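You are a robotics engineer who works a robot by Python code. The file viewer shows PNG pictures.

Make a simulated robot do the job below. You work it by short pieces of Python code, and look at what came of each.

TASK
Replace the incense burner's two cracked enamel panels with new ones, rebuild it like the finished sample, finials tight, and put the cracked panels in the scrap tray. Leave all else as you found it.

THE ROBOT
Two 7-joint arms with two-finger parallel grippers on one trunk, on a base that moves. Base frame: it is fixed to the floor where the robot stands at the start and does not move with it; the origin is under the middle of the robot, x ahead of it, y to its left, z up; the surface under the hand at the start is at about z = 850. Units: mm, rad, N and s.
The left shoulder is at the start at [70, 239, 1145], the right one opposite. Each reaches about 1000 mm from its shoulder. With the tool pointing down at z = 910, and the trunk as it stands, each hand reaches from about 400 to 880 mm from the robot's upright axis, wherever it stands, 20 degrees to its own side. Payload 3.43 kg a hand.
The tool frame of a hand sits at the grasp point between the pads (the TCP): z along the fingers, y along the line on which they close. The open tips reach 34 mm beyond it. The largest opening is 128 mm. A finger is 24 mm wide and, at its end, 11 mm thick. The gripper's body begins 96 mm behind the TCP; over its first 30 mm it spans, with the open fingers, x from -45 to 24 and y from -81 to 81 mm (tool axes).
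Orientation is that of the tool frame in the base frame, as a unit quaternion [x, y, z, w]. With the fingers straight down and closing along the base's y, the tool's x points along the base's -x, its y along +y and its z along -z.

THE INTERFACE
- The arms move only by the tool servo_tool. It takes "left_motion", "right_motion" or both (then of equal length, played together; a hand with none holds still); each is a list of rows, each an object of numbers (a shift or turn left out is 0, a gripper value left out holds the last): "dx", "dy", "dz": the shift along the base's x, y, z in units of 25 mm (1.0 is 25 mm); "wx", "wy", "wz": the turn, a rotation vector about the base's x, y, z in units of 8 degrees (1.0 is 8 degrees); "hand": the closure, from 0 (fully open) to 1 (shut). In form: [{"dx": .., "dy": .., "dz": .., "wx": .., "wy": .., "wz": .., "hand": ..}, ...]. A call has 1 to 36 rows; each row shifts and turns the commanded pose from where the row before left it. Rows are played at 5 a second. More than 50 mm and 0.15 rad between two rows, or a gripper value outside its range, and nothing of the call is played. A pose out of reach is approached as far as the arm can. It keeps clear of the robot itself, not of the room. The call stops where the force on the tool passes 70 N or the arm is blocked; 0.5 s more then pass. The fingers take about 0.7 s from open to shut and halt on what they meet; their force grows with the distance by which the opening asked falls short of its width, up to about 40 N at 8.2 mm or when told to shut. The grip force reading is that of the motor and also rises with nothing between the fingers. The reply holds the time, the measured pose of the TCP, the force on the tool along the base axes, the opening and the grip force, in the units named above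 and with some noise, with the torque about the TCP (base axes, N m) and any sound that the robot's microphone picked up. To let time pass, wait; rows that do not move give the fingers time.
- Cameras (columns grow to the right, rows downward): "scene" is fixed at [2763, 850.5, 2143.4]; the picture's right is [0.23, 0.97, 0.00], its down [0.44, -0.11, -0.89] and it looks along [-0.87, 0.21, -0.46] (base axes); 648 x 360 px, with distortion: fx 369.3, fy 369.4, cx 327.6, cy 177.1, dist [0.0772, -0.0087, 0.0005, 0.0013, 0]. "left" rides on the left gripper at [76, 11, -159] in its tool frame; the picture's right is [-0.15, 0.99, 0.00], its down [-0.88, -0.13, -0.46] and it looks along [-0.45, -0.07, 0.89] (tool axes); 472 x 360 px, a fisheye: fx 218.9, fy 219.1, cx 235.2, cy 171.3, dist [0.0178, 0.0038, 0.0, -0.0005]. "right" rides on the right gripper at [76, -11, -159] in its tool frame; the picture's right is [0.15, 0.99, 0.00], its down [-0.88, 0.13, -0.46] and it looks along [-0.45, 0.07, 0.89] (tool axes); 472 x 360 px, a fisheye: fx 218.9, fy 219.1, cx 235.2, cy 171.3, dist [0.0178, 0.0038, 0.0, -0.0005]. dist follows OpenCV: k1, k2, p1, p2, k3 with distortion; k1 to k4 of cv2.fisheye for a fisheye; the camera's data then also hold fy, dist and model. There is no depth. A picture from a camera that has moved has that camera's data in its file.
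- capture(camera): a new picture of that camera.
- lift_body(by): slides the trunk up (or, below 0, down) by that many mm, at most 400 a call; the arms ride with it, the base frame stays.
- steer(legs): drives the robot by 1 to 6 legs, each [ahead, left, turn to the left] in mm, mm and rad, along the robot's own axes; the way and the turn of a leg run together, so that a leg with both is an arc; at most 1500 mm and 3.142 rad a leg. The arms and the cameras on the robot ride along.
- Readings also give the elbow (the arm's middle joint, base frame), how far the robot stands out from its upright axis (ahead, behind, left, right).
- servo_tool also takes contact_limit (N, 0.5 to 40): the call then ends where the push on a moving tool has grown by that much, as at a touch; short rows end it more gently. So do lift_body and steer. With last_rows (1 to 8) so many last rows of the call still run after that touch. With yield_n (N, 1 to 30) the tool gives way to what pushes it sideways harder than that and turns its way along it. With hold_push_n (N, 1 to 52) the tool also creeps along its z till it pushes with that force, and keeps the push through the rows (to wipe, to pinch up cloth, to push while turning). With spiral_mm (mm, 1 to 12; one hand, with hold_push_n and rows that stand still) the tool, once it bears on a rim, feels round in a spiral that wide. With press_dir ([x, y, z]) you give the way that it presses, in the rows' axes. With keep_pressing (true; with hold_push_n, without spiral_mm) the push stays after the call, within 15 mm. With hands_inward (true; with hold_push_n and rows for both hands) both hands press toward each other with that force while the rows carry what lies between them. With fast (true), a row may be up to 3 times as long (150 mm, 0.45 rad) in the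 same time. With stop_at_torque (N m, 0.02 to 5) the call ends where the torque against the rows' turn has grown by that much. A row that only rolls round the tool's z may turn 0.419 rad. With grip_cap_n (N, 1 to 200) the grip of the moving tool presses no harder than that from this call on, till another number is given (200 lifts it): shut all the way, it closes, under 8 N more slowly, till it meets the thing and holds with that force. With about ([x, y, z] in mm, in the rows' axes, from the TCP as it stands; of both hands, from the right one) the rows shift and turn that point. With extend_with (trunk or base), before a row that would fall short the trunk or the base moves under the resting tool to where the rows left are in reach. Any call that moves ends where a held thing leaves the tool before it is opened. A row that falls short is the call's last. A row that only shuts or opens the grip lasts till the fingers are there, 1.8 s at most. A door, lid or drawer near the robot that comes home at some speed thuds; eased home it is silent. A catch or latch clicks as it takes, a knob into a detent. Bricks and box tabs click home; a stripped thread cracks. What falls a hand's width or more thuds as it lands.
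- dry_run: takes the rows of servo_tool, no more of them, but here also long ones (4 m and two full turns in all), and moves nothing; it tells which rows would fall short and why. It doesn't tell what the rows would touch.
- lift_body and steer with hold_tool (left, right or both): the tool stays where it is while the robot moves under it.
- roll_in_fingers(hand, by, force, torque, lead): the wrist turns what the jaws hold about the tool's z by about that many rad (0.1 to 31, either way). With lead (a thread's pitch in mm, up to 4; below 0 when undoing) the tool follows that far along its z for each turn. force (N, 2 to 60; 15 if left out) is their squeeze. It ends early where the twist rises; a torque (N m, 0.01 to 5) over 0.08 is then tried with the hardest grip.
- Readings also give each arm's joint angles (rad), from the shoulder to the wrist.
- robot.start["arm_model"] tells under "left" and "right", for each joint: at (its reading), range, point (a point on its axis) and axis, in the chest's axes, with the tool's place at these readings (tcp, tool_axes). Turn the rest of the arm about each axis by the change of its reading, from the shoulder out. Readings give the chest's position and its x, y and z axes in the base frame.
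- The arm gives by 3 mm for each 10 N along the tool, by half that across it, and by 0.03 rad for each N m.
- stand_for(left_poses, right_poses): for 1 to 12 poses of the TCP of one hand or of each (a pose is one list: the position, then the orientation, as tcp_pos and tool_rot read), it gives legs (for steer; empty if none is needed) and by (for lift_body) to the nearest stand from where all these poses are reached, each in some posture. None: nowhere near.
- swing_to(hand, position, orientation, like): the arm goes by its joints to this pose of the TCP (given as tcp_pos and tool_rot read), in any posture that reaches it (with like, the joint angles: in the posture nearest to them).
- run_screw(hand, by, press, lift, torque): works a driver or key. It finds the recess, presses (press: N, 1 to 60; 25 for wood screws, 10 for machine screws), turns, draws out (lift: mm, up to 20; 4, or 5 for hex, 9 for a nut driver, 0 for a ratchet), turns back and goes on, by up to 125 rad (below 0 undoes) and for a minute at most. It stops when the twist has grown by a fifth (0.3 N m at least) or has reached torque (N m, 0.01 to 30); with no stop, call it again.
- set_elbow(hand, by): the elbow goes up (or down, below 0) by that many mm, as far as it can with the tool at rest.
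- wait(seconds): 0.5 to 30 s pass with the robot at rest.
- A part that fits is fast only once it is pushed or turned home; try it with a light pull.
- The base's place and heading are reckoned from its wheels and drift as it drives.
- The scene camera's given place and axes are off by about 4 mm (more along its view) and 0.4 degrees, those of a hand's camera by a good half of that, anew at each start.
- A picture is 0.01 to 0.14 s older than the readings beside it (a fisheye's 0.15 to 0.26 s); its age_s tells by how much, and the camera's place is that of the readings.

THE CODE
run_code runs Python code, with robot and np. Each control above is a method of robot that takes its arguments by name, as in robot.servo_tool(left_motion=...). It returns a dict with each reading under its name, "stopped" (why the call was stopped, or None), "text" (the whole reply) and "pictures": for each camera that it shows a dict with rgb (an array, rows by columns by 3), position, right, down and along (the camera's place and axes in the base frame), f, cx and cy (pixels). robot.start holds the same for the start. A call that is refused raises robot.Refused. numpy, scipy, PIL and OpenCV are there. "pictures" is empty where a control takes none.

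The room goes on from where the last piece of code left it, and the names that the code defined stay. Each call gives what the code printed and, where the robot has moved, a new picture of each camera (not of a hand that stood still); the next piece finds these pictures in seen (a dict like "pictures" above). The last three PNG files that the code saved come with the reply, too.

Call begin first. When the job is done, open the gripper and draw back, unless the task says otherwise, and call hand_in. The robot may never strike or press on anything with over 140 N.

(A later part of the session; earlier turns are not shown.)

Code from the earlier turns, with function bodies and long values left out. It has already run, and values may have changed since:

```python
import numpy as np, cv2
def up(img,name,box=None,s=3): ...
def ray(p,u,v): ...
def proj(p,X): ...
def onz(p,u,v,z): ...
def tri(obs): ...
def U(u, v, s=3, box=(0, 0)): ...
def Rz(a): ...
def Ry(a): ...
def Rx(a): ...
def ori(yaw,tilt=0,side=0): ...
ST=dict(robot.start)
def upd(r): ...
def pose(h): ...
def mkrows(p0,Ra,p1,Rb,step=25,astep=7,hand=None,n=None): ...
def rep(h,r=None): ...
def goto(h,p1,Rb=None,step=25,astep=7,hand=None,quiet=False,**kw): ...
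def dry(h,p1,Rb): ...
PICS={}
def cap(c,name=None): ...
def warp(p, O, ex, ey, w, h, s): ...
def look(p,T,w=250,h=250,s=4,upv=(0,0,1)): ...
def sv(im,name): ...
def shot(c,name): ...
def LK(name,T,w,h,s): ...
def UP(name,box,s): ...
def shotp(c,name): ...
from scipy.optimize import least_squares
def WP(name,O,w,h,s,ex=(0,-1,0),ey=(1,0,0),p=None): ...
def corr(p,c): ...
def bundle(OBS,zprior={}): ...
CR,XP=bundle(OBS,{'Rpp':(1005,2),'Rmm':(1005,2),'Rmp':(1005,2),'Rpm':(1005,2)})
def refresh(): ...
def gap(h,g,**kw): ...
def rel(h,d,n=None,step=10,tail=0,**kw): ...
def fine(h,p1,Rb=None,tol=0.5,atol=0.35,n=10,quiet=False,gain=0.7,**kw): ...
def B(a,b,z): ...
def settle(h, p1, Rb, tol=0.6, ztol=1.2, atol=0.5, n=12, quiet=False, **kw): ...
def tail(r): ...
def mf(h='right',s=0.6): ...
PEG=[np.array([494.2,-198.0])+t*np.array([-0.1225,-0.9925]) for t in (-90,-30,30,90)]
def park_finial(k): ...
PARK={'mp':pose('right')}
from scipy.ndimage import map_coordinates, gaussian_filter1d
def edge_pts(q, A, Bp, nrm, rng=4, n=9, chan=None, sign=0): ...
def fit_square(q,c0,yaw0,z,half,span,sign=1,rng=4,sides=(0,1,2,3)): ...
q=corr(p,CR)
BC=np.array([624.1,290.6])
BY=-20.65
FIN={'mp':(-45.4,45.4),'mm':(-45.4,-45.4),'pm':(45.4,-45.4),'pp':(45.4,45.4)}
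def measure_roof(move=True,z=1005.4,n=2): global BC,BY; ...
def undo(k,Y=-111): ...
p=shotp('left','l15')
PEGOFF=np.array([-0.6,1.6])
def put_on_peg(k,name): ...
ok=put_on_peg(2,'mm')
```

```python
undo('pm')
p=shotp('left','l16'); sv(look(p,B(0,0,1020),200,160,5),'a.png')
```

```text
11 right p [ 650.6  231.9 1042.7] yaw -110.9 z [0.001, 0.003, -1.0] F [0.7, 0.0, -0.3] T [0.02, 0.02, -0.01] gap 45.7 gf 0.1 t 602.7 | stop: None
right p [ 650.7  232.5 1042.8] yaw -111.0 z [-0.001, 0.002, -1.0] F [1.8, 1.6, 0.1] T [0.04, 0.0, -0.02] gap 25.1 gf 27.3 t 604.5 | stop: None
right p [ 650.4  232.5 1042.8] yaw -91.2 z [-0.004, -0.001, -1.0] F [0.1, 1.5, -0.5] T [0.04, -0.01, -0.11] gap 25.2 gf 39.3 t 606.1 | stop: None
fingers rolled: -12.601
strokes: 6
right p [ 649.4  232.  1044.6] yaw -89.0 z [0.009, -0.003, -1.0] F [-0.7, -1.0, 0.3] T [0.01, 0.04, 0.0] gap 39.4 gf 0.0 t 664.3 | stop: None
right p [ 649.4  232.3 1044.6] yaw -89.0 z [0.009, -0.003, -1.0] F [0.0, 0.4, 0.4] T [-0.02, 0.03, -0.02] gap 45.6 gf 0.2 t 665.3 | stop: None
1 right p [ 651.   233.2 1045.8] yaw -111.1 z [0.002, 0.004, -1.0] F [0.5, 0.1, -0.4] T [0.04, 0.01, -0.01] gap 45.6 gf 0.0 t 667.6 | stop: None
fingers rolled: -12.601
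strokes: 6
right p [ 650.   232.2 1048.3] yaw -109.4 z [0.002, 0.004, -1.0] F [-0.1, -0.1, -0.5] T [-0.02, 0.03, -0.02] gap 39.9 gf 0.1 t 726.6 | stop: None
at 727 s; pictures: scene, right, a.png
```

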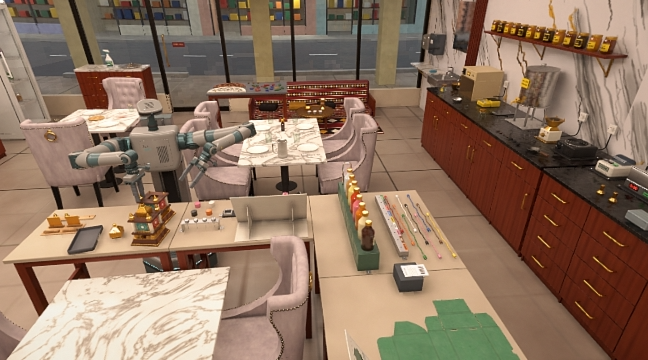

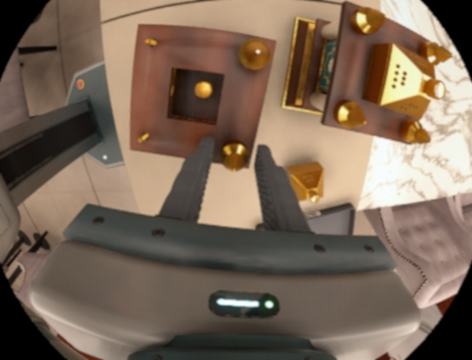

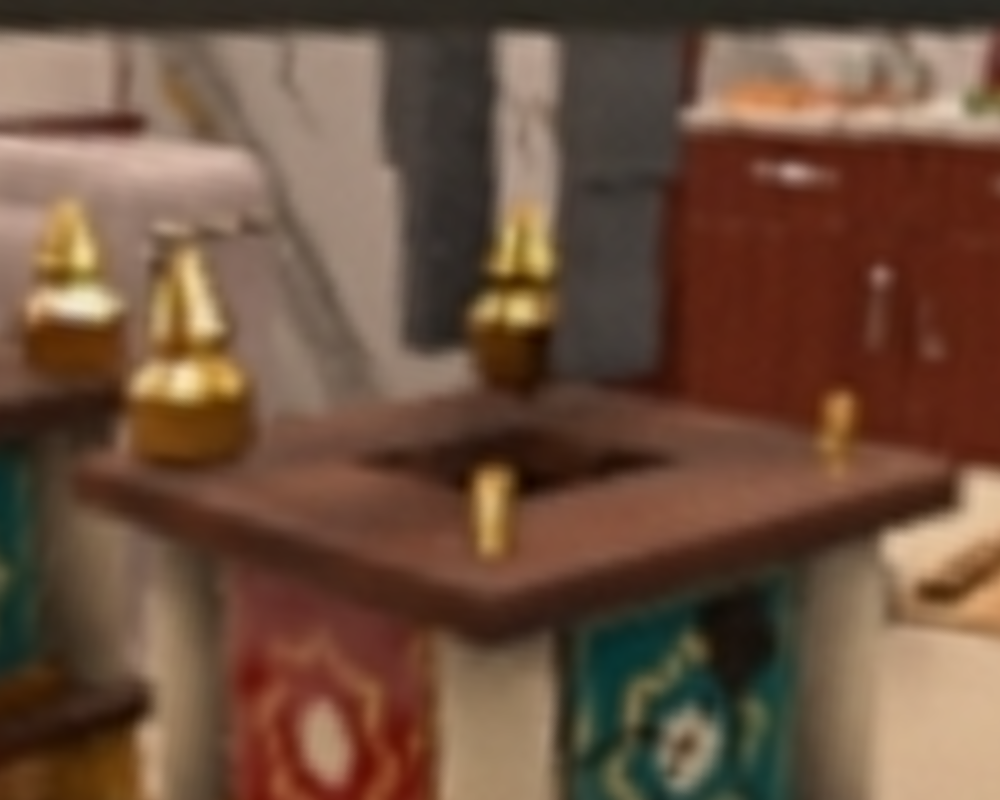

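```python
def take_off(k,Y=-111):
    P_=lambda z:B(*FIN[k],z)
    gap('right',46)
    goto('right',P_(1047),ori(Y),astep=8,quiet=True); settle('right',P_(1047),ori(Y))
    upd(robot.servo_tool(right_motion=[{'hand':1.0},{},{},{}],grip_cap_n=25,yield_n=1.5)); rep('right')
    # a further third of a turn, rising with it
    upd(robot.servo_tool(right_motion=[{'wz':1.0,'dz':0.03/25}]*11+[{}],stop_at_torque=0.3)); rep('right')
    for i in range(4):
        upd(robot.servo_tool(right_motion=[{'dz':1/25}])); f=mf(); print(ST['right_tcp_pos'],f)
        if f[2]<-4:
            upd(robot.servo_tool(right_motion=[{'dz':-(i+1)/25}])); return False
    return True
free=take_off('pm'); print(free)
if free:
    ok=put_on_peg(1,'pm')
    if ok: measure_roof()
```

```text
right p [ 649.9  231.8 1048.3] yaw -109.4 z [0.002, 0.004, -1.0] F [0.2, -0.4, 0.3] T [0.01, 0.0, 0.0] gap 45.7 gf 0.1 t 728.2 | stop: None
1 right p [ 650.   232.6 1046. ] yaw -110.8 z [-0.001, 0.004, -1.0] F [0.7, 0.1, -0.1] T [0.0, 0.0, -0.02] gap 45.7 gf 0.1 t 729.3 | stop: None
right p [ 649.9  232.3 1046. ] yaw -110.8 z [0.004, -0.002, -1.0] F [0.2, -0.8, 0.4] T [-0.01, 0.02, -0.02] gap 25.1 gf 23.1 t 731.1 | stop: None
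right p [ 650.1  232.2 1046.4] yaw -22.7 z [-0.007, -0.003, -1.0] F [-1.5, -1.8, -0.4] T [-0.04, 0.0, -0.01] gap 25.1 gf 23.3 t 733.9 | stop: None
[649.7, 232.7, 1046.9] [-0.6 -1.4 -0.3]
[650.6, 232.1, 1047.8] [-2.3 -1.2 -0.1]
[650.5, 232.9, 1049.5] [-0.4 -0.9 -1.5]
[650.7, 232.9, 1048.7] [-1.5  0.2 -1.7]
True
right p [ 652.4  233.  1066.6] yaw -22.8 z [-0.006, 0.001, -1.0] F [-0.6, 0.2, -1.1] T [0.0, -0.01, -0.03] gap 25.1 gf 23.0 t 740.0 | stop: None
11 right p [ 498.4 -167.8  912.2] yaw -7.0 z [0.0, 0.0, -1.0] F [0.1, 1.0, -1.1] T [-0.01, -0.01, -0.01] gap 25.1 gf 23.4 t 755.8 | stop: None
5 right p [ 497.8 -166.3  908.9] yaw -7.0 z [0.0, 0.0, -1.0] F [0.1, 0.4, -0.4] T [0.03, 0.03, 0.02] gap 25.1 gf 23.5 t 758.3 | stop: None
right p [ 497.3 -166.9  891.5] yaw -7.0 z [-0.002, 0.0, -1.0] F [-0.4, -0.5, 0.0] T [-0.03, 0.02, -0.02] gap 25.1 gf 23.6 t 763.0 | stop: stopped in row 22 (right hand): the force on the tool changed by as much as was asked; the commanded pose now lies on the row's line, as far along as the tool got
[-0.1 -0.3 -0.1]
right p [ 497.3 -166.7  891.6] yaw -7.0 z [-0.002, 0.0, -1.0] F [0.0, -1.0, 0.9] T [0.0, -0.02, 0.0] gap 44.1 gf 0.1 t 765.2 | stop: None
right p [ 498.1 -167.1  952.2] yaw -7.0 z [0.0, 0.0, -1.0] F [-0.8, -0.2, -0.4] T [0.0, 0.02, -0.02] gap 44.1 gf 0.1 t 766.9 | stop: None
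roof [624.11, 290.51, -20.51, 63.28] [4, 9, 9, 9] 0.06
roof [624.46, 291.3, -20.22, 63.33] [4, 9, 9, 9] 0.07
at 777 s; pictures: scene, right, b.png
```

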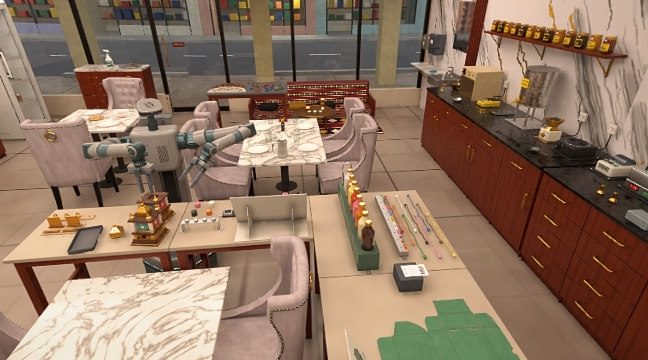

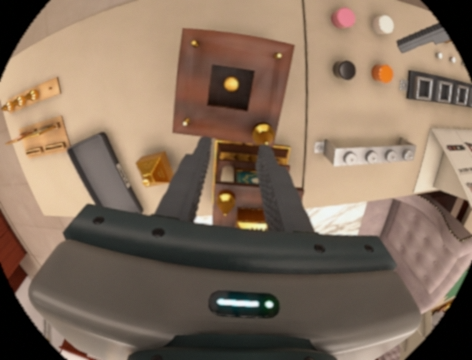

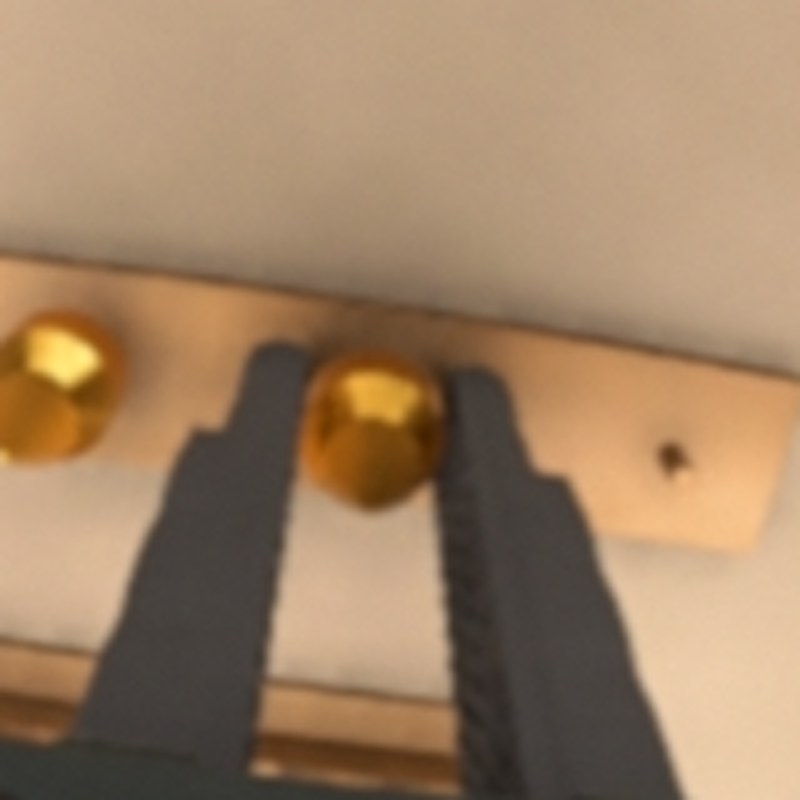

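```python
undo('pp')
free = ST['right_finger_gap']<30 and 'come off' in str(ST['stopped'])
if not free and not ST['stopped']: free=take_off('pp')
print(free)
p=shotp('left','l17'); sv(look(p,B(0,0,1020),200,160,5),'a.png')
if free:
    ok=put_on_peg(0,'pp')
    if ok: measure_roof()
```

```text
4 right p [ 683.1  317.5 1042. ] yaw -110.9 z [-0.002, 0.003, -1.0] F [0.7, 0.3, -0.6] T [0.0, 0.0, 0.01] gap 45.9 gf 0.1 t 785.0 | stop: None
right p [ 683.3  317.6 1042.5] yaw -110.9 z [0.002, 0.001, -1.0] F [-0.7, -2.2, 0.4] T [0.04, -0.03, 0.0] gap 25.3 gf 26.4 t 786.8 | stop: None
right p [ 683.8  317.5 1042.5] yaw -91.1 z [0.001, -0.001, -1.0] F [0.0, 1.2, 0.0] T [-0.05, -0.03, -0.11] gap 25.1 gf 39.9 t 788.5 | stop: None
fingers rolled: -12.601
strokes: 6
right p [ 682.9  318.7 1046.2] yaw -89.2 z [0.001, -0.007, -1.0] F [0.5, 0.1, 0.1] T [-0.02, -0.02, 0.0] gap 40.7 gf 0.1 t 847.2 | stop: None
right p [ 682.9  318.5 1046.2] yaw -89.2 z [0.0, -0.008, -1.0] F [0.1, -0.6, -0.6] T [0.0, 0.02, 0.03] gap 45.6 gf 0.0 t 848.2 | stop: None
2 right p [ 682.6  317.9 1045.9] yaw -110.9 z [-0.001, 0.002, -1.0] F [-0.8, -0.1, -0.4] T [0.06, 0.03, -0.02] gap 45.6 gf 0.1 t 850.8 | stop: None
fingers rolled: -12.601
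strokes: 6
right p [ 683.9  318.6 1047.5] yaw -109.4 z [0.004, -0.012, -1.0] F [0.4, -0.1, 0.1] T [-0.03, -0.01, -0.02] gap 39.8 gf 0.1 t 911.2 | stop: None
right p [ 684.1  319.1 1047.5] yaw -109.4 z [0.001, -0.012, -1.0] F [0.2, -0.2, -0.3] T [0.0, 0.0, -0.03] gap 45.8 gf 0.0 t 912.2 | stop: None
8 right p [ 682.7  318.2 1047.9] yaw -110.8 z [-0.004, -0.001, -1.0] F [-0.5, -0.3, -0.2] T [0.01, 0.01, -0.02] gap 45.8 gf 0.2 t 917.4 | stop: None
right p [ 682.7  318.1 1047.6] yaw -110.8 z [0.002, -0.003, -1.0] F [0.4, -1.0, 0.4] T [-0.06, -0.04, -0.02] gap 24.9 gf 23.8 t 919.2 | stop: None
right p [ 684.   317.5 1048.2] yaw -22.8 z [-0.0, -0.002, -1.0] F [2.8, -0.5, 0.6] T [-0.02, -0.12, -0.02] gap 24.9 gf 23.9 t 922.0 | stop: None
[684.0, 317.5, 1048.2] [ 2.1 -1.4  0.9]
[684.0, 317.4, 1048.3] [ 2.8 -0.4 -1.3]
[683.5, 319.0, 1049.8] [ 3.  -0.1 -1.2]
[683.3, 318.7, 1051.1] [ 2. -1. -2.]
True
right p [ 683.8  316.8 1067.2] yaw -22.8 z [-0.009, 0.006, -1.0] F [-0.1, -0.7, -1.0] T [0.01, -0.01, 0.02] gap 24.9 gf 23.4 t 928.4 | stop: None
7 right p [ 505.4 -108.6  911.2] yaw -6.7 z [-0.002, 0.002, -1.0] F [-0.3, -0.1, -1.2] T [-0.01, -0.02, -0.03] gap 24.9 gf 23.8 t 941.6 | stop: None
1 right p [ 504.8 -106.9  910.7] yaw -7.1 z [-0.002, 0.002, -1.0] F [0.4, 0.6, -1.1] T [-0.03, -0.02, 0.01] gap 24.9 gf 23.9 t 942.3 | stop: None
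right p [ 505.1 -106.3  906.2] yaw -7.1 z [-0.002, 0.002, -1.0] F [-0.3, -0.6, -0.3] T [0.0, 0.0, -0.02] gap 24.9 gf 24.0 t 944.5 | stop: stopped in row 9 (right hand): the force on the tool changed by as much as was asked; the commanded pose now lies on the row's line, as far along as the tool got
[-0.1 -0.2 -0.1]
at 946 s; pictures: scene, right, a.png, b.png
```

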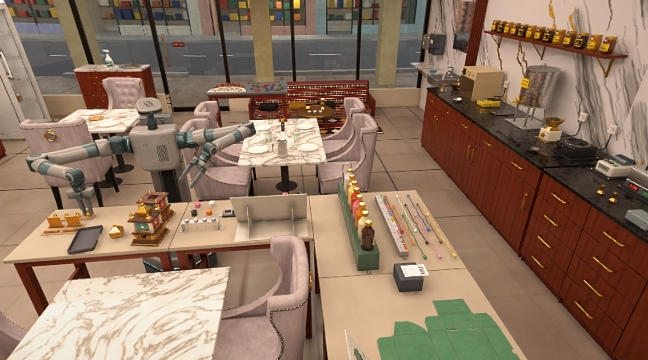

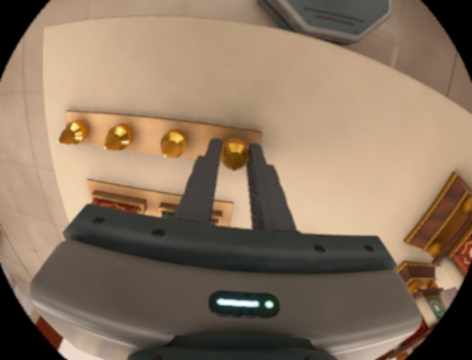

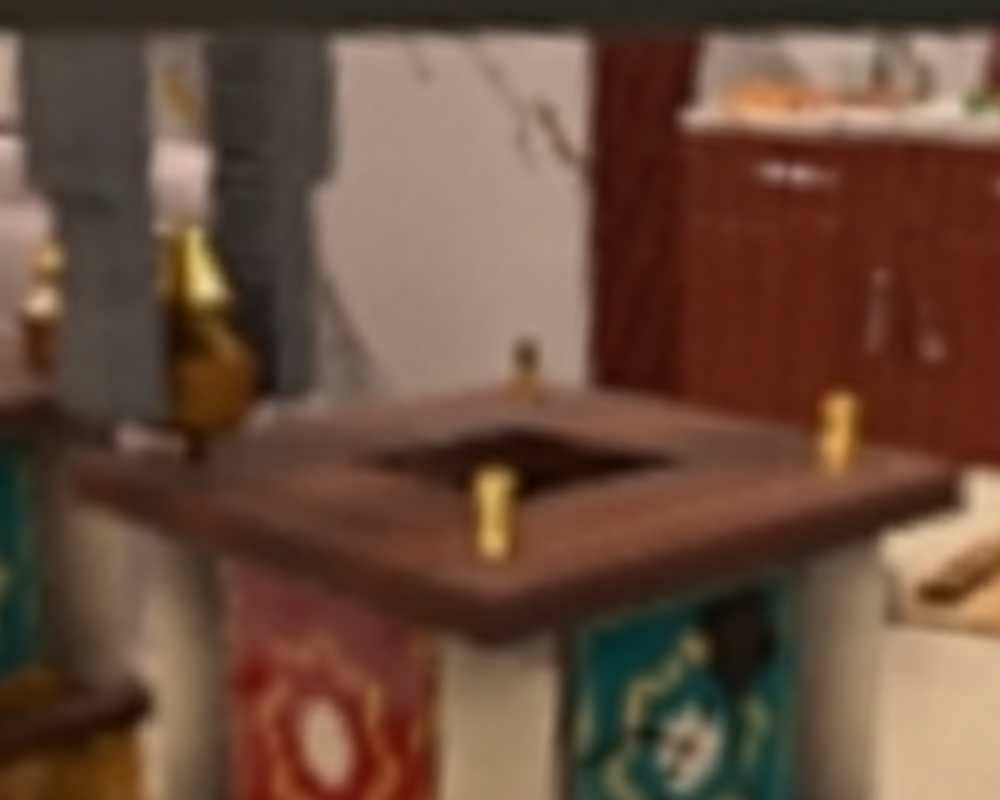

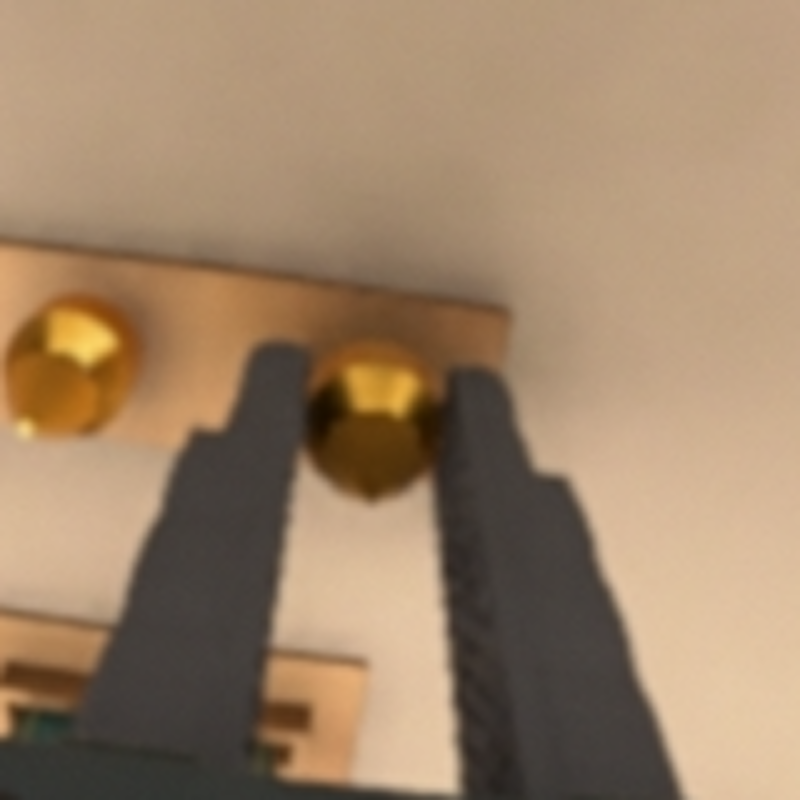

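```python
rel('right',[0,0,4],step=2)
settle('right',[506.6,-107.0,910.5],ori(-7),tol=0.6)
r=rel('right',[0,0,-23],step=1,contact_limit=5,yield_n=1); print(mf())
if pose('right')[0][2]<895:
    PARK['pp']=pose('right'); gap('right',44); rel('right',[0,0,60],step=10)
    p=shotp('right','r13'); up(p['rgb'],'b.png',(40,50,320,230),4)
    goto('right',[500,-100,1110],ori(-15),quiet=True); goto('right',[560,150,1112],ori(BY),quiet=True)
    measure_roof()
    q=corr(PICS['roof'],CR); sv(warp(q,B(0,0,1005.4),-Rz(BY)[:,1],Rz(BY)[:,0],160,160,6),'a.png')
```

```text
right p [ 504.6 -109.2  910.2] yaw -7.1 z [-0.002, 0.002, -1.0] F [0.5, 0.1, -1.0] T [-0.01, -0.01, -0.03] gap 24.9 gf 23.9 t 946.6 | stop: None
3 right p [ 506.4 -107.1  910.4] yaw -7.1 z [-0.002, 0.002, -1.0] F [0.3, -0.2, 0.0] T [-0.01, 0.03, 0.02] gap 24.9 gf 23.5 t 948.3 | stop: None
right p [ 506.2 -106.1  893.6] yaw -7.1 z [-0.002, 0.002, -1.0] F [-0.3, -0.4, -0.1] T [0.0, -0.03, -0.01] gap 24.9 gf 23.7 t 952.7 | stop: stopped in row 20 (right hand): the force on the tool changed by as much as was asked; the commanded pose now lies on the row's line, as far along as the tool got
[-0.2  0.1 -0.1]
right p [ 507.9 -107.5  894.3] yaw -7.1 z [-0.002, 0.002, -1.0] F [0.4, 0.0, -0.9] T [0.01, -0.04, -0.01] gap 43.8 gf 0.1 t 954.2 | stop: None
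right p [ 507.9 -106.8  954.2] yaw -7.1 z [-0.002, 0.002, -1.0] F [0.7, 0.8, -0.6] T [0.0, -0.01, -0.02] gap 43.8 gf 0.1 t 955.9 | stop: None
roof [624.36, 290.44, -20.38, 63.18] [4, 9, 9, 9] 0.07
roof [625.0, 290.63, -20.45, 63.28] [6, 9, 9, 9] 0.1
at 967 s; pictures: scene, right, b.png, a.png
```

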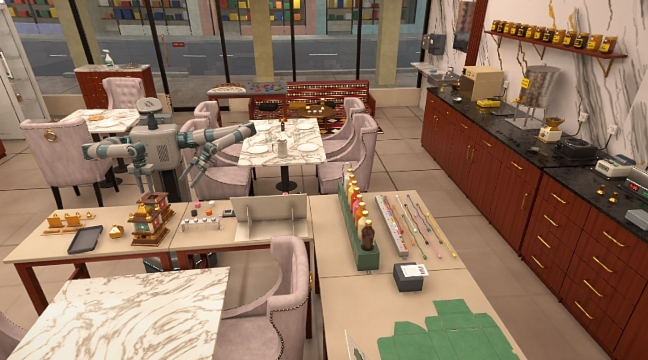

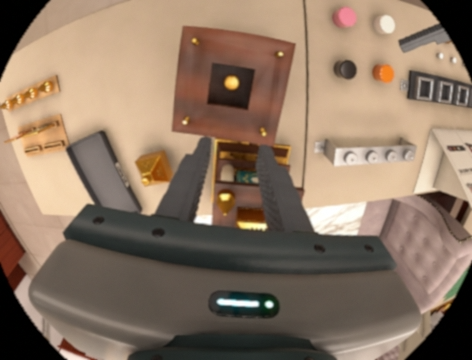

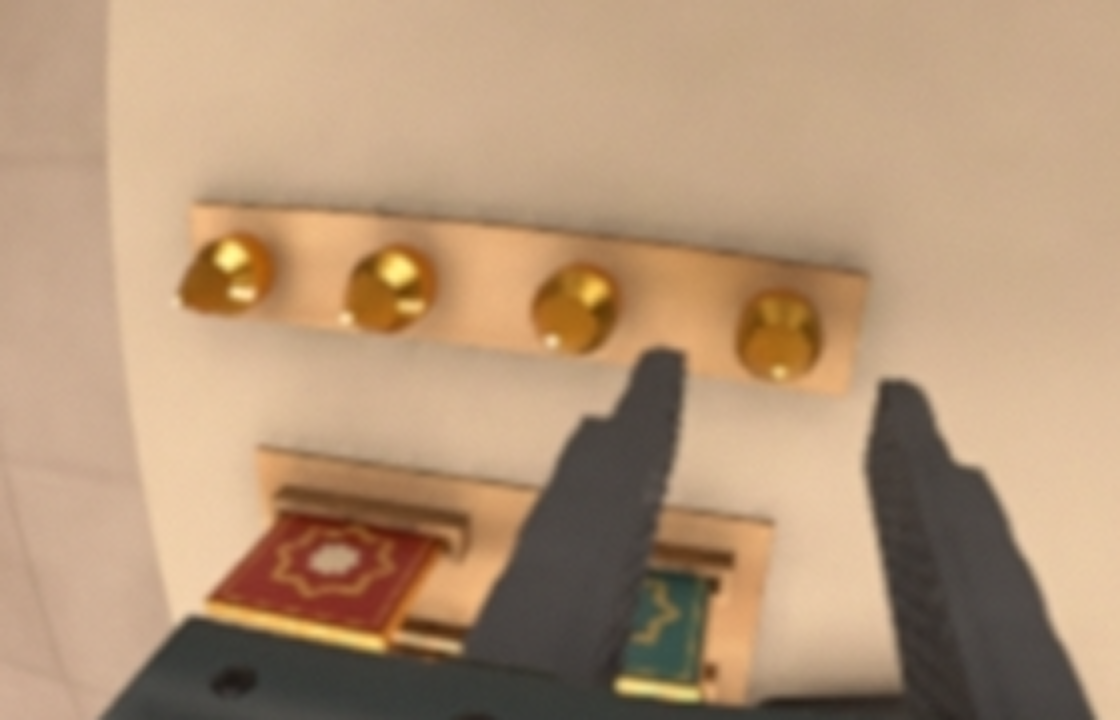

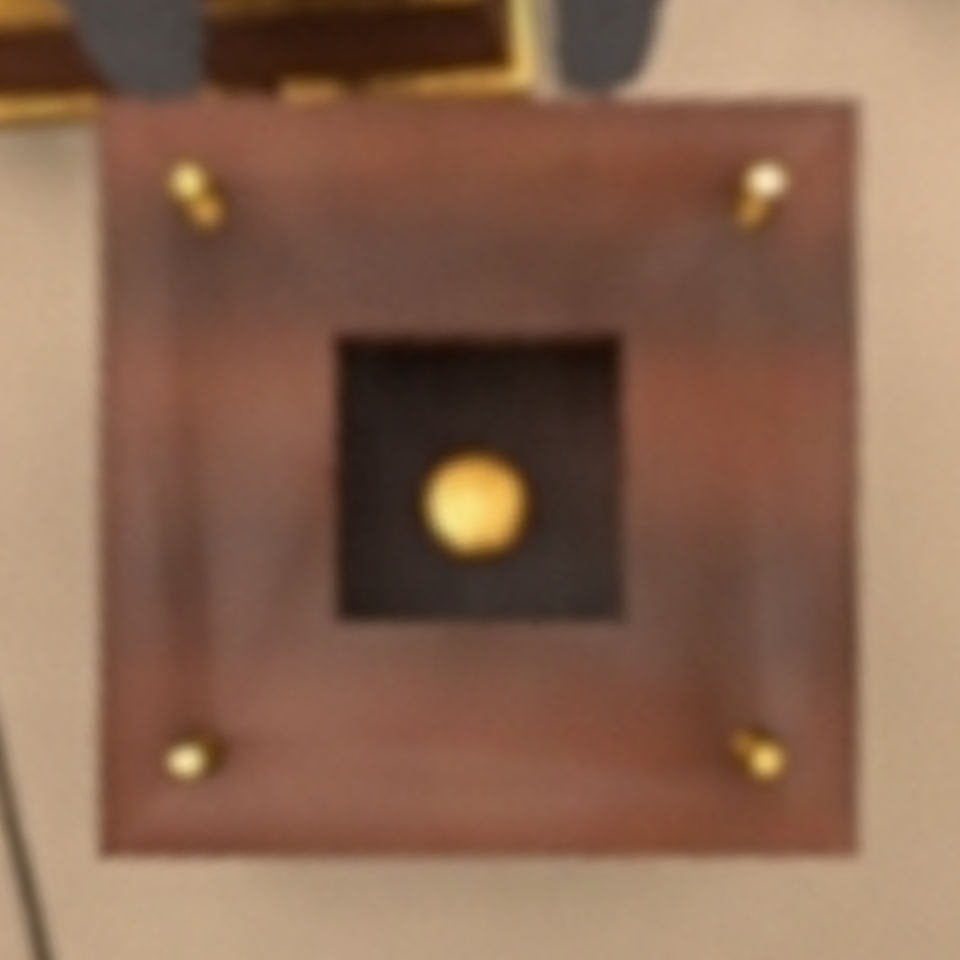

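```python
goto('right',B(0,-43.7,1075),ori(BY),hand=1.0,grip_cap_n=15)
goto('right',B(0,-43.7,1048),ori(BY),step=6,contact_limit=4)
rel('right',[0,0,-14],step=1,contact_limit=2.5); print(mf()); zt=pose('right')[0][2]; print('roof top',zt-34)
rel('right',[0,0,12],step=4)
gap('right',58)
settle('right',B(0,-43.7,1046),ori(BY),tol=1)
goto('right',B(0,-43.7,zt-9.3),ori(BY),step=2,contact_limit=4)
settle('right',B(0,-43.7,zt-9.3),ori(BY),tol=0.8,ztol=0.5,atol=0.3)
p=shotp('left','l18'); sv(look(p,B(0,0,1010),200,160,5),'a.png')
p=shotp('right','r14'); up(p['rgb'],'b.png',(160,50,380,230),4)
```

```text
right p [ 609.3  248.2 1076.3] yaw -20.4 z [-0.002, 0.0, -1.0] F [-0.3, 0.5, -1.0] T [-0.03, 0.05, -0.02] gap 25.8 gf 0.1 t 967.9 | stop: None
right p [ 609.2  252.3 1047.9] yaw -20.4 z [0.001, -0.004, -1.0] F [0.1, -0.1, 0.3] T [0.0, 0.01, -0.02] gap 0.0 gf 12.4 t 969.6 | stop: None
right p [ 610.1  251.1 1039.3] yaw -20.4 z [0.001, -0.004, -1.0] F [-0.7, -0.3, 0.6] T [-0.04, -0.01, 0.01] gap 0.0 gf 11.8 t 972.3 | stop: stopped in row 11 (right hand): the force on the tool changed by as much as was asked; the commanded pose now lies on the row's line, as far along as the tool got
[ 0.1 -0.1  0.3]
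roof top 1005.3
right p [ 608.8  250.2 1051.8] yaw -20.4 z [0.001, -0.004, -1.0] F [0.7, -0.1, 0.2] T [0.02, -0.02, 0.0] gap 0.0 gf 11.9 t 973.9 | stop: None
right p [ 607.4  250.8 1052.4] yaw -20.4 z [-0.001, -0.004, -1.0] F [0.7, -0.7, 0.9] T [0.04, 0.0, 0.03] gap 57.8 gf 0.1 t 975.1 | stop: None
2 right p [ 609.6  250.3 1045.6] yaw -20.4 z [-0.002, 0.0, -1.0] F [0.1, 0.0, -0.8] T [-0.02, 0.01, 0.01] gap 57.8 gf 0.1 t 976.3 | stop: None
right p [ 610.6  249.  1030.4] yaw -20.4 z [-0.002, 0.0, -1.0] F [0.4, 0.4, 0.0] T [0.0, 0.0, 0.04] gap 57.8 gf 0.0 t 978.4 | stop: None
11 right p [ 608.8  250.2 1031. ] yaw -20.3 z [0.0, 0.0, -1.0] F [-0.5, 0.1, 0.1] T [0.02, -0.01, 0.02] gap 57.8 gf 0.0 t 986.0 | stop: None
at 987 s; pictures: scene, right, a.png, b.png
```

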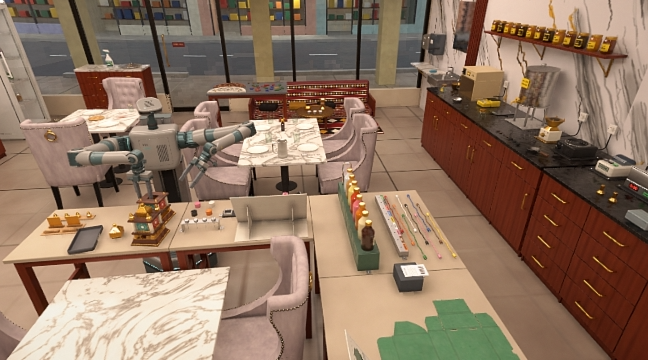

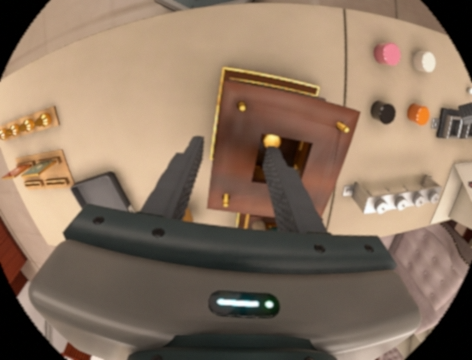

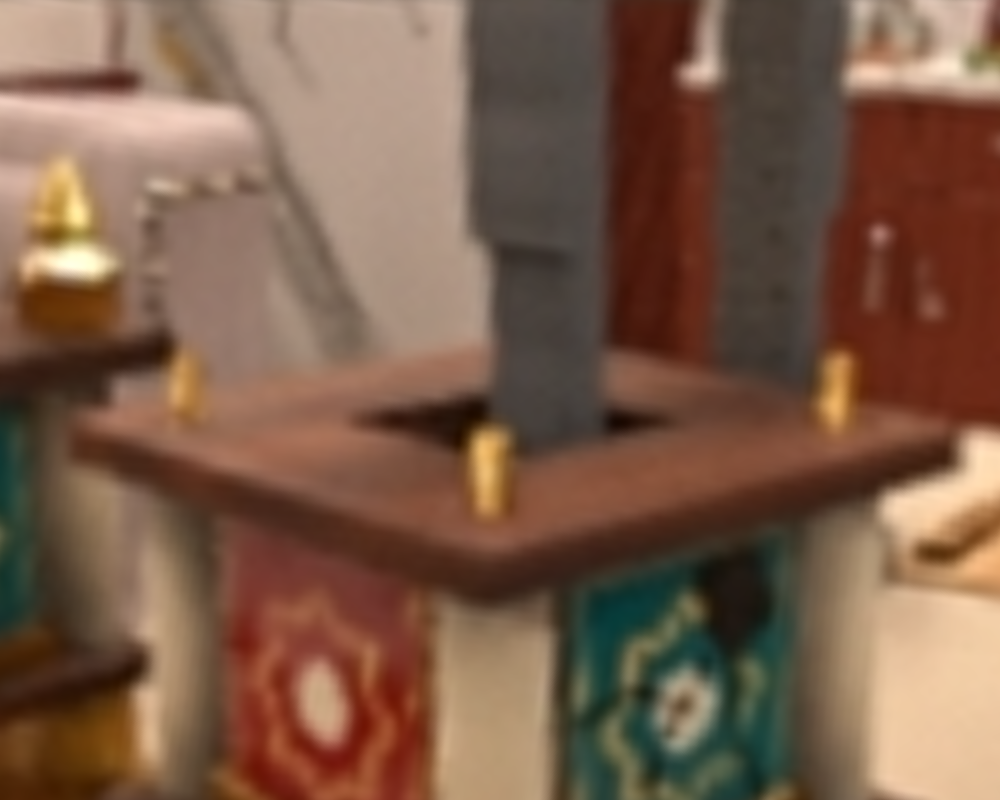

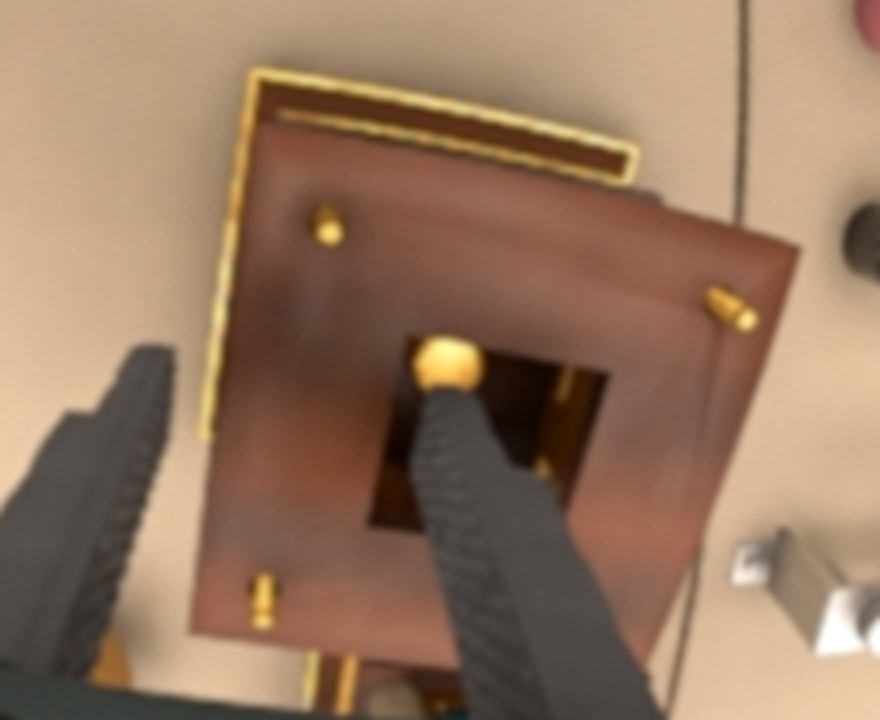

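```python
upd(robot.servo_tool(right_motion=[{'hand':1.0},{},{},{}],grip_cap_n=40,yield_n=1.5)); rep('right'); print(mf())
ROOF_GRIP=pose('right'); ROOF_B=(BC.copy(),BY)
p=shotp('right','roof_gripped')
for i in range(5):
    upd(robot.servo_tool(right_motion=[{'dz':1.2/25}])); f=mf(); print(ST['right_tcp_pos'],f,ST['right_wrist_torque'])
    if f[2]<-6: break
p=shotp('left','l19'); sv(look(p,B(0,0,1010),200,160,5),'a.png')
```

```text
right p [ 608.9  250.6 1031.3] yaw -20.4 z [-0.0, -0.002, -1.0] F [-0.7, -0.5, -0.8] T [0.03, -0.01, 0.0] gap 38.8 gf 39.6 t 988.4 | stop: None
[-0.1 -0.3 -0.1]
[608.7, 248.4, 1031.0] [ 0.1  0.7 -0.9] [0.0, -0.01, -0.01]
[609.9, 249.6, 1032.4] [-0.3 -0.3 -1.3] [-0.04, 0.0, -0.02]
[608.6, 248.6, 1032.4] [ 0.2  0.  -0.9] [-0.07, 0.02, 0.01]
[608.6, 249.7, 1034.4] [-0.5  0.1 -0.9] [-0.05, 0.0, 0.01]
[608.1, 248.4, 1035.9] [-0.1 -0.1 -1.1] [-0.03, 0.03, 0.0]
at 996 s; pictures: scene, right, a.png
```

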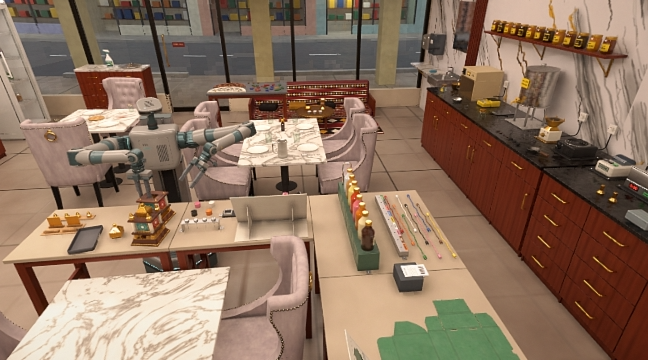

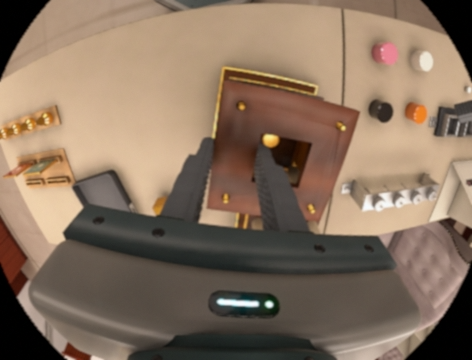

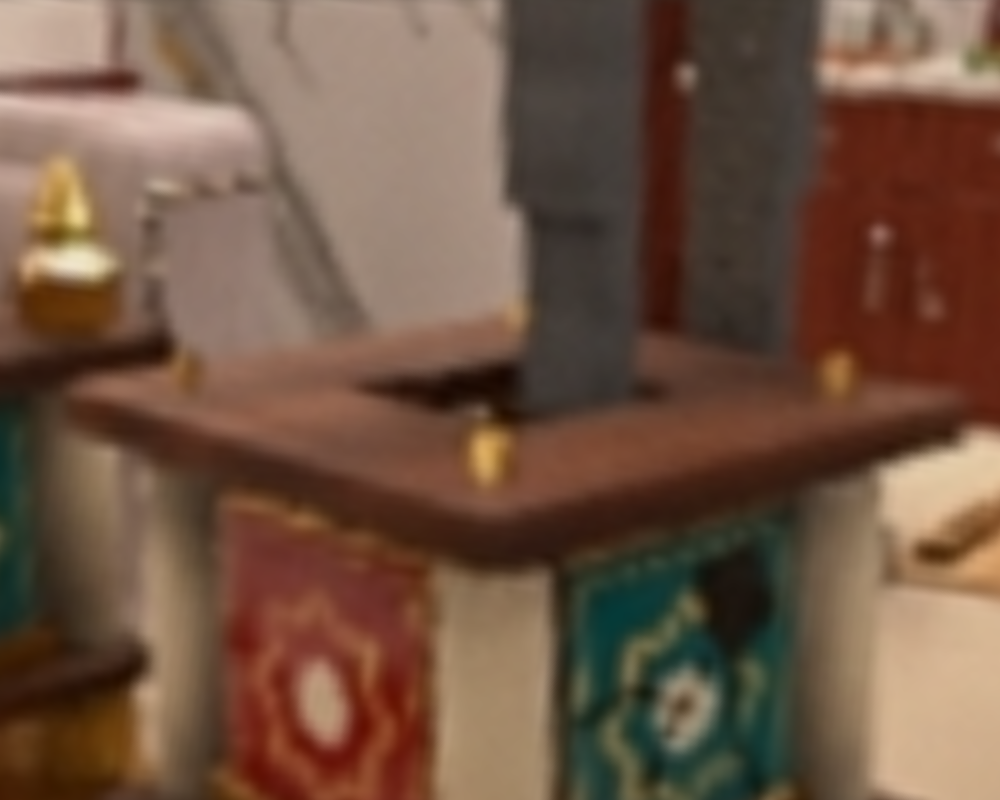

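```python
rel('right',[0.3,0.5,28],step=1.5,contact_limit=5,yield_n=1.5)
p=shotp('left','l20'); sv(look(p,B(0,0,1010),200,160,5),'a.png')
p=shotp('right','roof_held'); up(p['rgb'],'b.png',(160,50,380,230),4)
```

```text
right p [ 608.5  249.2 1064.2] yaw -20.4 z [0.006, -0.001, -1.0] F [-1.2, -0.6, -1.0] T [-0.06, 0.01, 0.0] gap 38.8 gf 40.1 t 1000.0 | stop: None
at 1001 s; pictures: scene, right, a.png, b.png
```

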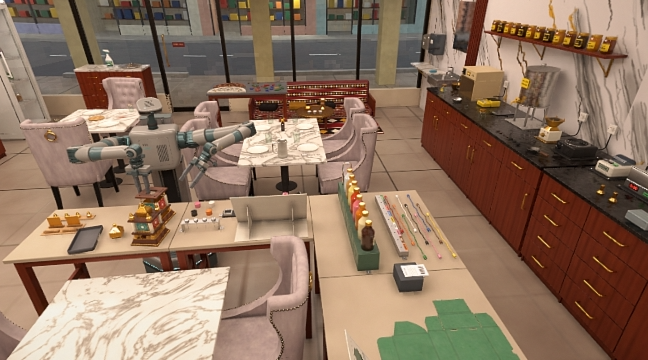

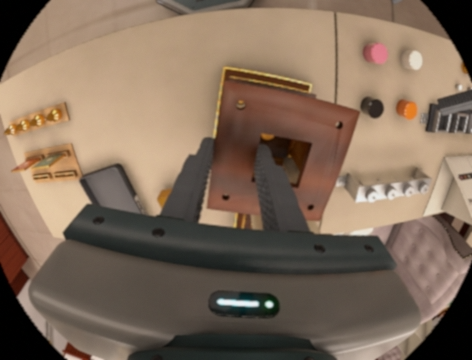

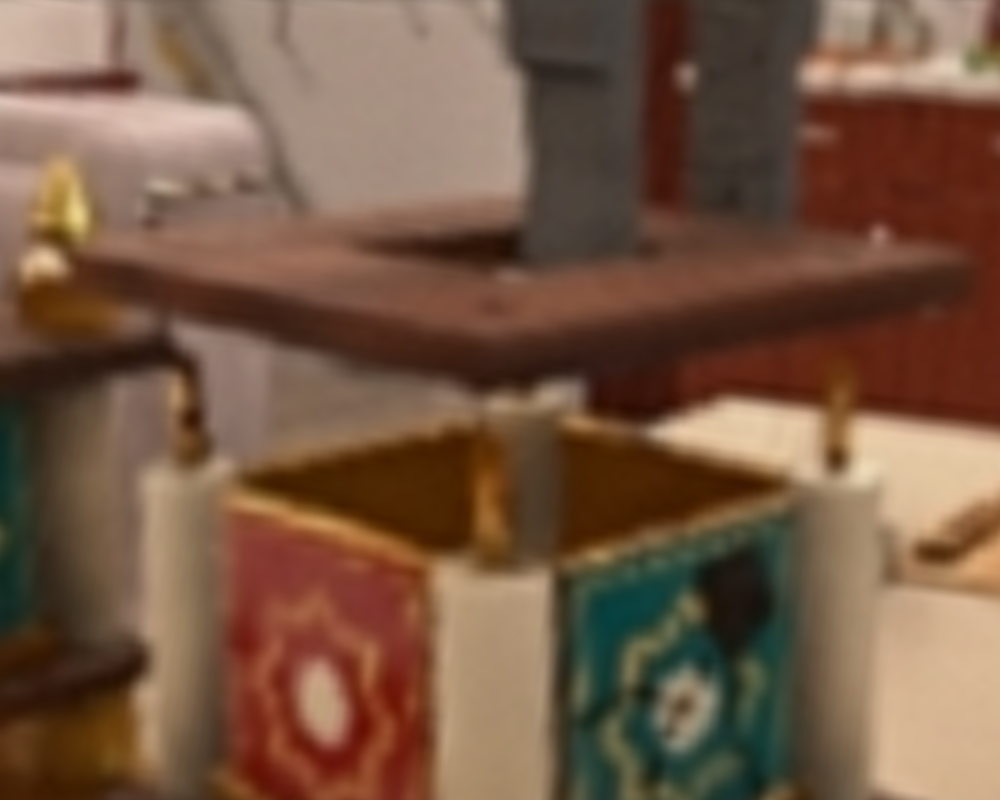

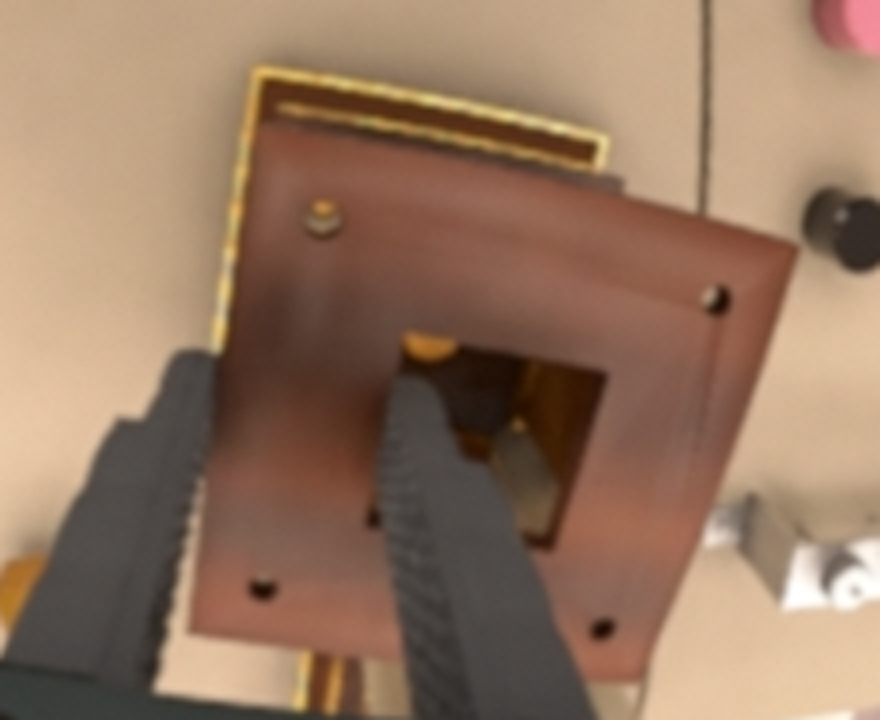

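```python
rel('right',[0,0,25],step=8)
goto('right',[552,42,1085],ori(-7),step=15,quiet=True)
goto('right',[552,42,905],ori(-7),step=15,contact_limit=8)
settle('right',[552,42,897],ori(-7),tol=1.2,atol=0.3)
r=rel('right',[0,0,-18],step=1,contact_limit=3.5); print(mf())
ROOF_PARK=pose('right')
```

```text
right p [ 609.1  248.9 1090.2] yaw -20.4 z [0.006, -0.001, -1.0] F [-0.3, 0.4, -0.6] T [-0.07, 0.0, 0.04] gap 38.8 gf 39.4 t 1002.5 | stop: None
right p [550.7  40.8 907. ] yaw -7.2 z [0.0, 0.006, -1.0] F [0.5, -1.0, -0.7] T [-0.03, 0.0, 0.01] gap 38.8 gf 39.7 t 1013.6 | stop: None
6 right p [552.   41.9 896.7] yaw -7.1 z [0.004, -0.002, -1.0] F [0.5, 0.2, -0.5] T [0.0, 0.01, 0.0] gap 38.8 gf 39.8 t 1017.3 | stop: None
right p [551.1  39.5 884.7] yaw -7.3 z [0.002, -0.0, -1.0] F [-0.1, 1.1, 0.2] T [-0.07, 0.01, 0.0] gap 38.8 gf 39.6 t 1021.0 | stop: stopped in row 16 (right hand): the force on the tool changed by as much as was asked; the commanded pose now lies on the row's line, as far along as the tool got
[-0.2  0.2 -0.1]
at 1022 s; pictures: scene, right
```

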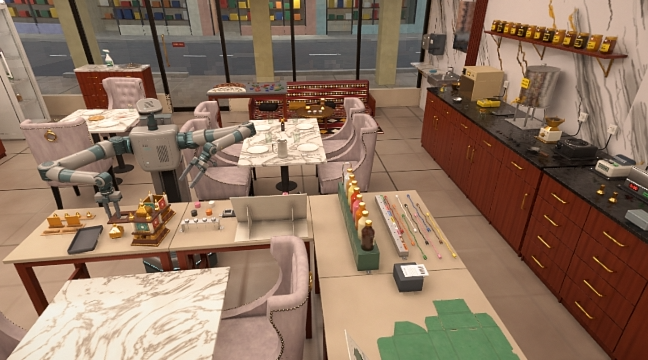

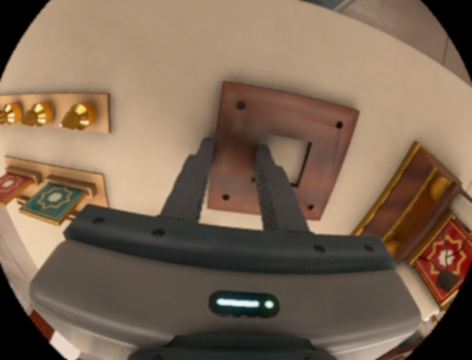

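```python
gap('right',56)
rel('right',[0,0,20],step=4)
rel('right',[0,0,60],step=12)
goto('right',[560,100,1090],ori(BY),quiet=True)
goto('right',B(76,0,1080),ori(BY),hand=0.0)
p=shotp('right','o0'); q=corr(p,CR); a=warp(q,B(0,0,995),-Rz(BY)[:,1],Rz(BY)[:,0],140,140,6)
goto('right',B(35,-35,1070),ori(BY))
p=shotp('right','o1'); q=corr(p,CR); b=warp(q,B(0,0,995),-Rz(BY)[:,1],Rz(BY)[:,0],140,140,6)
sv(np.hstack([a,b]),'a.png')
```

```text
right p [551.5  39.8 885.1] yaw -7.0 z [0.0, 0.0, -1.0] F [-0.5, 0.9, 0.7] T [0.02, -0.01, -0.03] gap 55.5 gf 0.0 t 1022.6 | stop: None
right p [552.   40.8 905.2] yaw -7.0 z [0.0, 0.0, -1.0] F [-0.1, 0.5, 0.7] T [-0.02, 0.02, 0.01] gap 55.5 gf 0.1 t 1024.0 | stop: None
right p [552.   41.4 964.4] yaw -7.0 z [0.0, 0.0, -1.0] F [-0.2, 0.3, -1.1] T [0.02, -0.03, 0.01] gap 55.5 gf 0.0 t 1025.5 | stop: None
right p [ 695.2  261.3 1080.6] yaw -20.4 z [0.002, 0.002, -1.0] F [-0.7, 0.1, 0.0] T [0.0, 0.02, -0.03] gap 127.6 gf 0.0 t 1029.8 | stop: None
right p [ 645.4  246.5 1070.3] yaw -20.4 z [0.007, 0.003, -1.0] F [-0.7, 0.5, -0.8] T [0.0, 0.0, -0.01] gap 127.6 gf 0.0 t 1031.6 | stop: None
at 1032 s; pictures: scene, right, a.png
```

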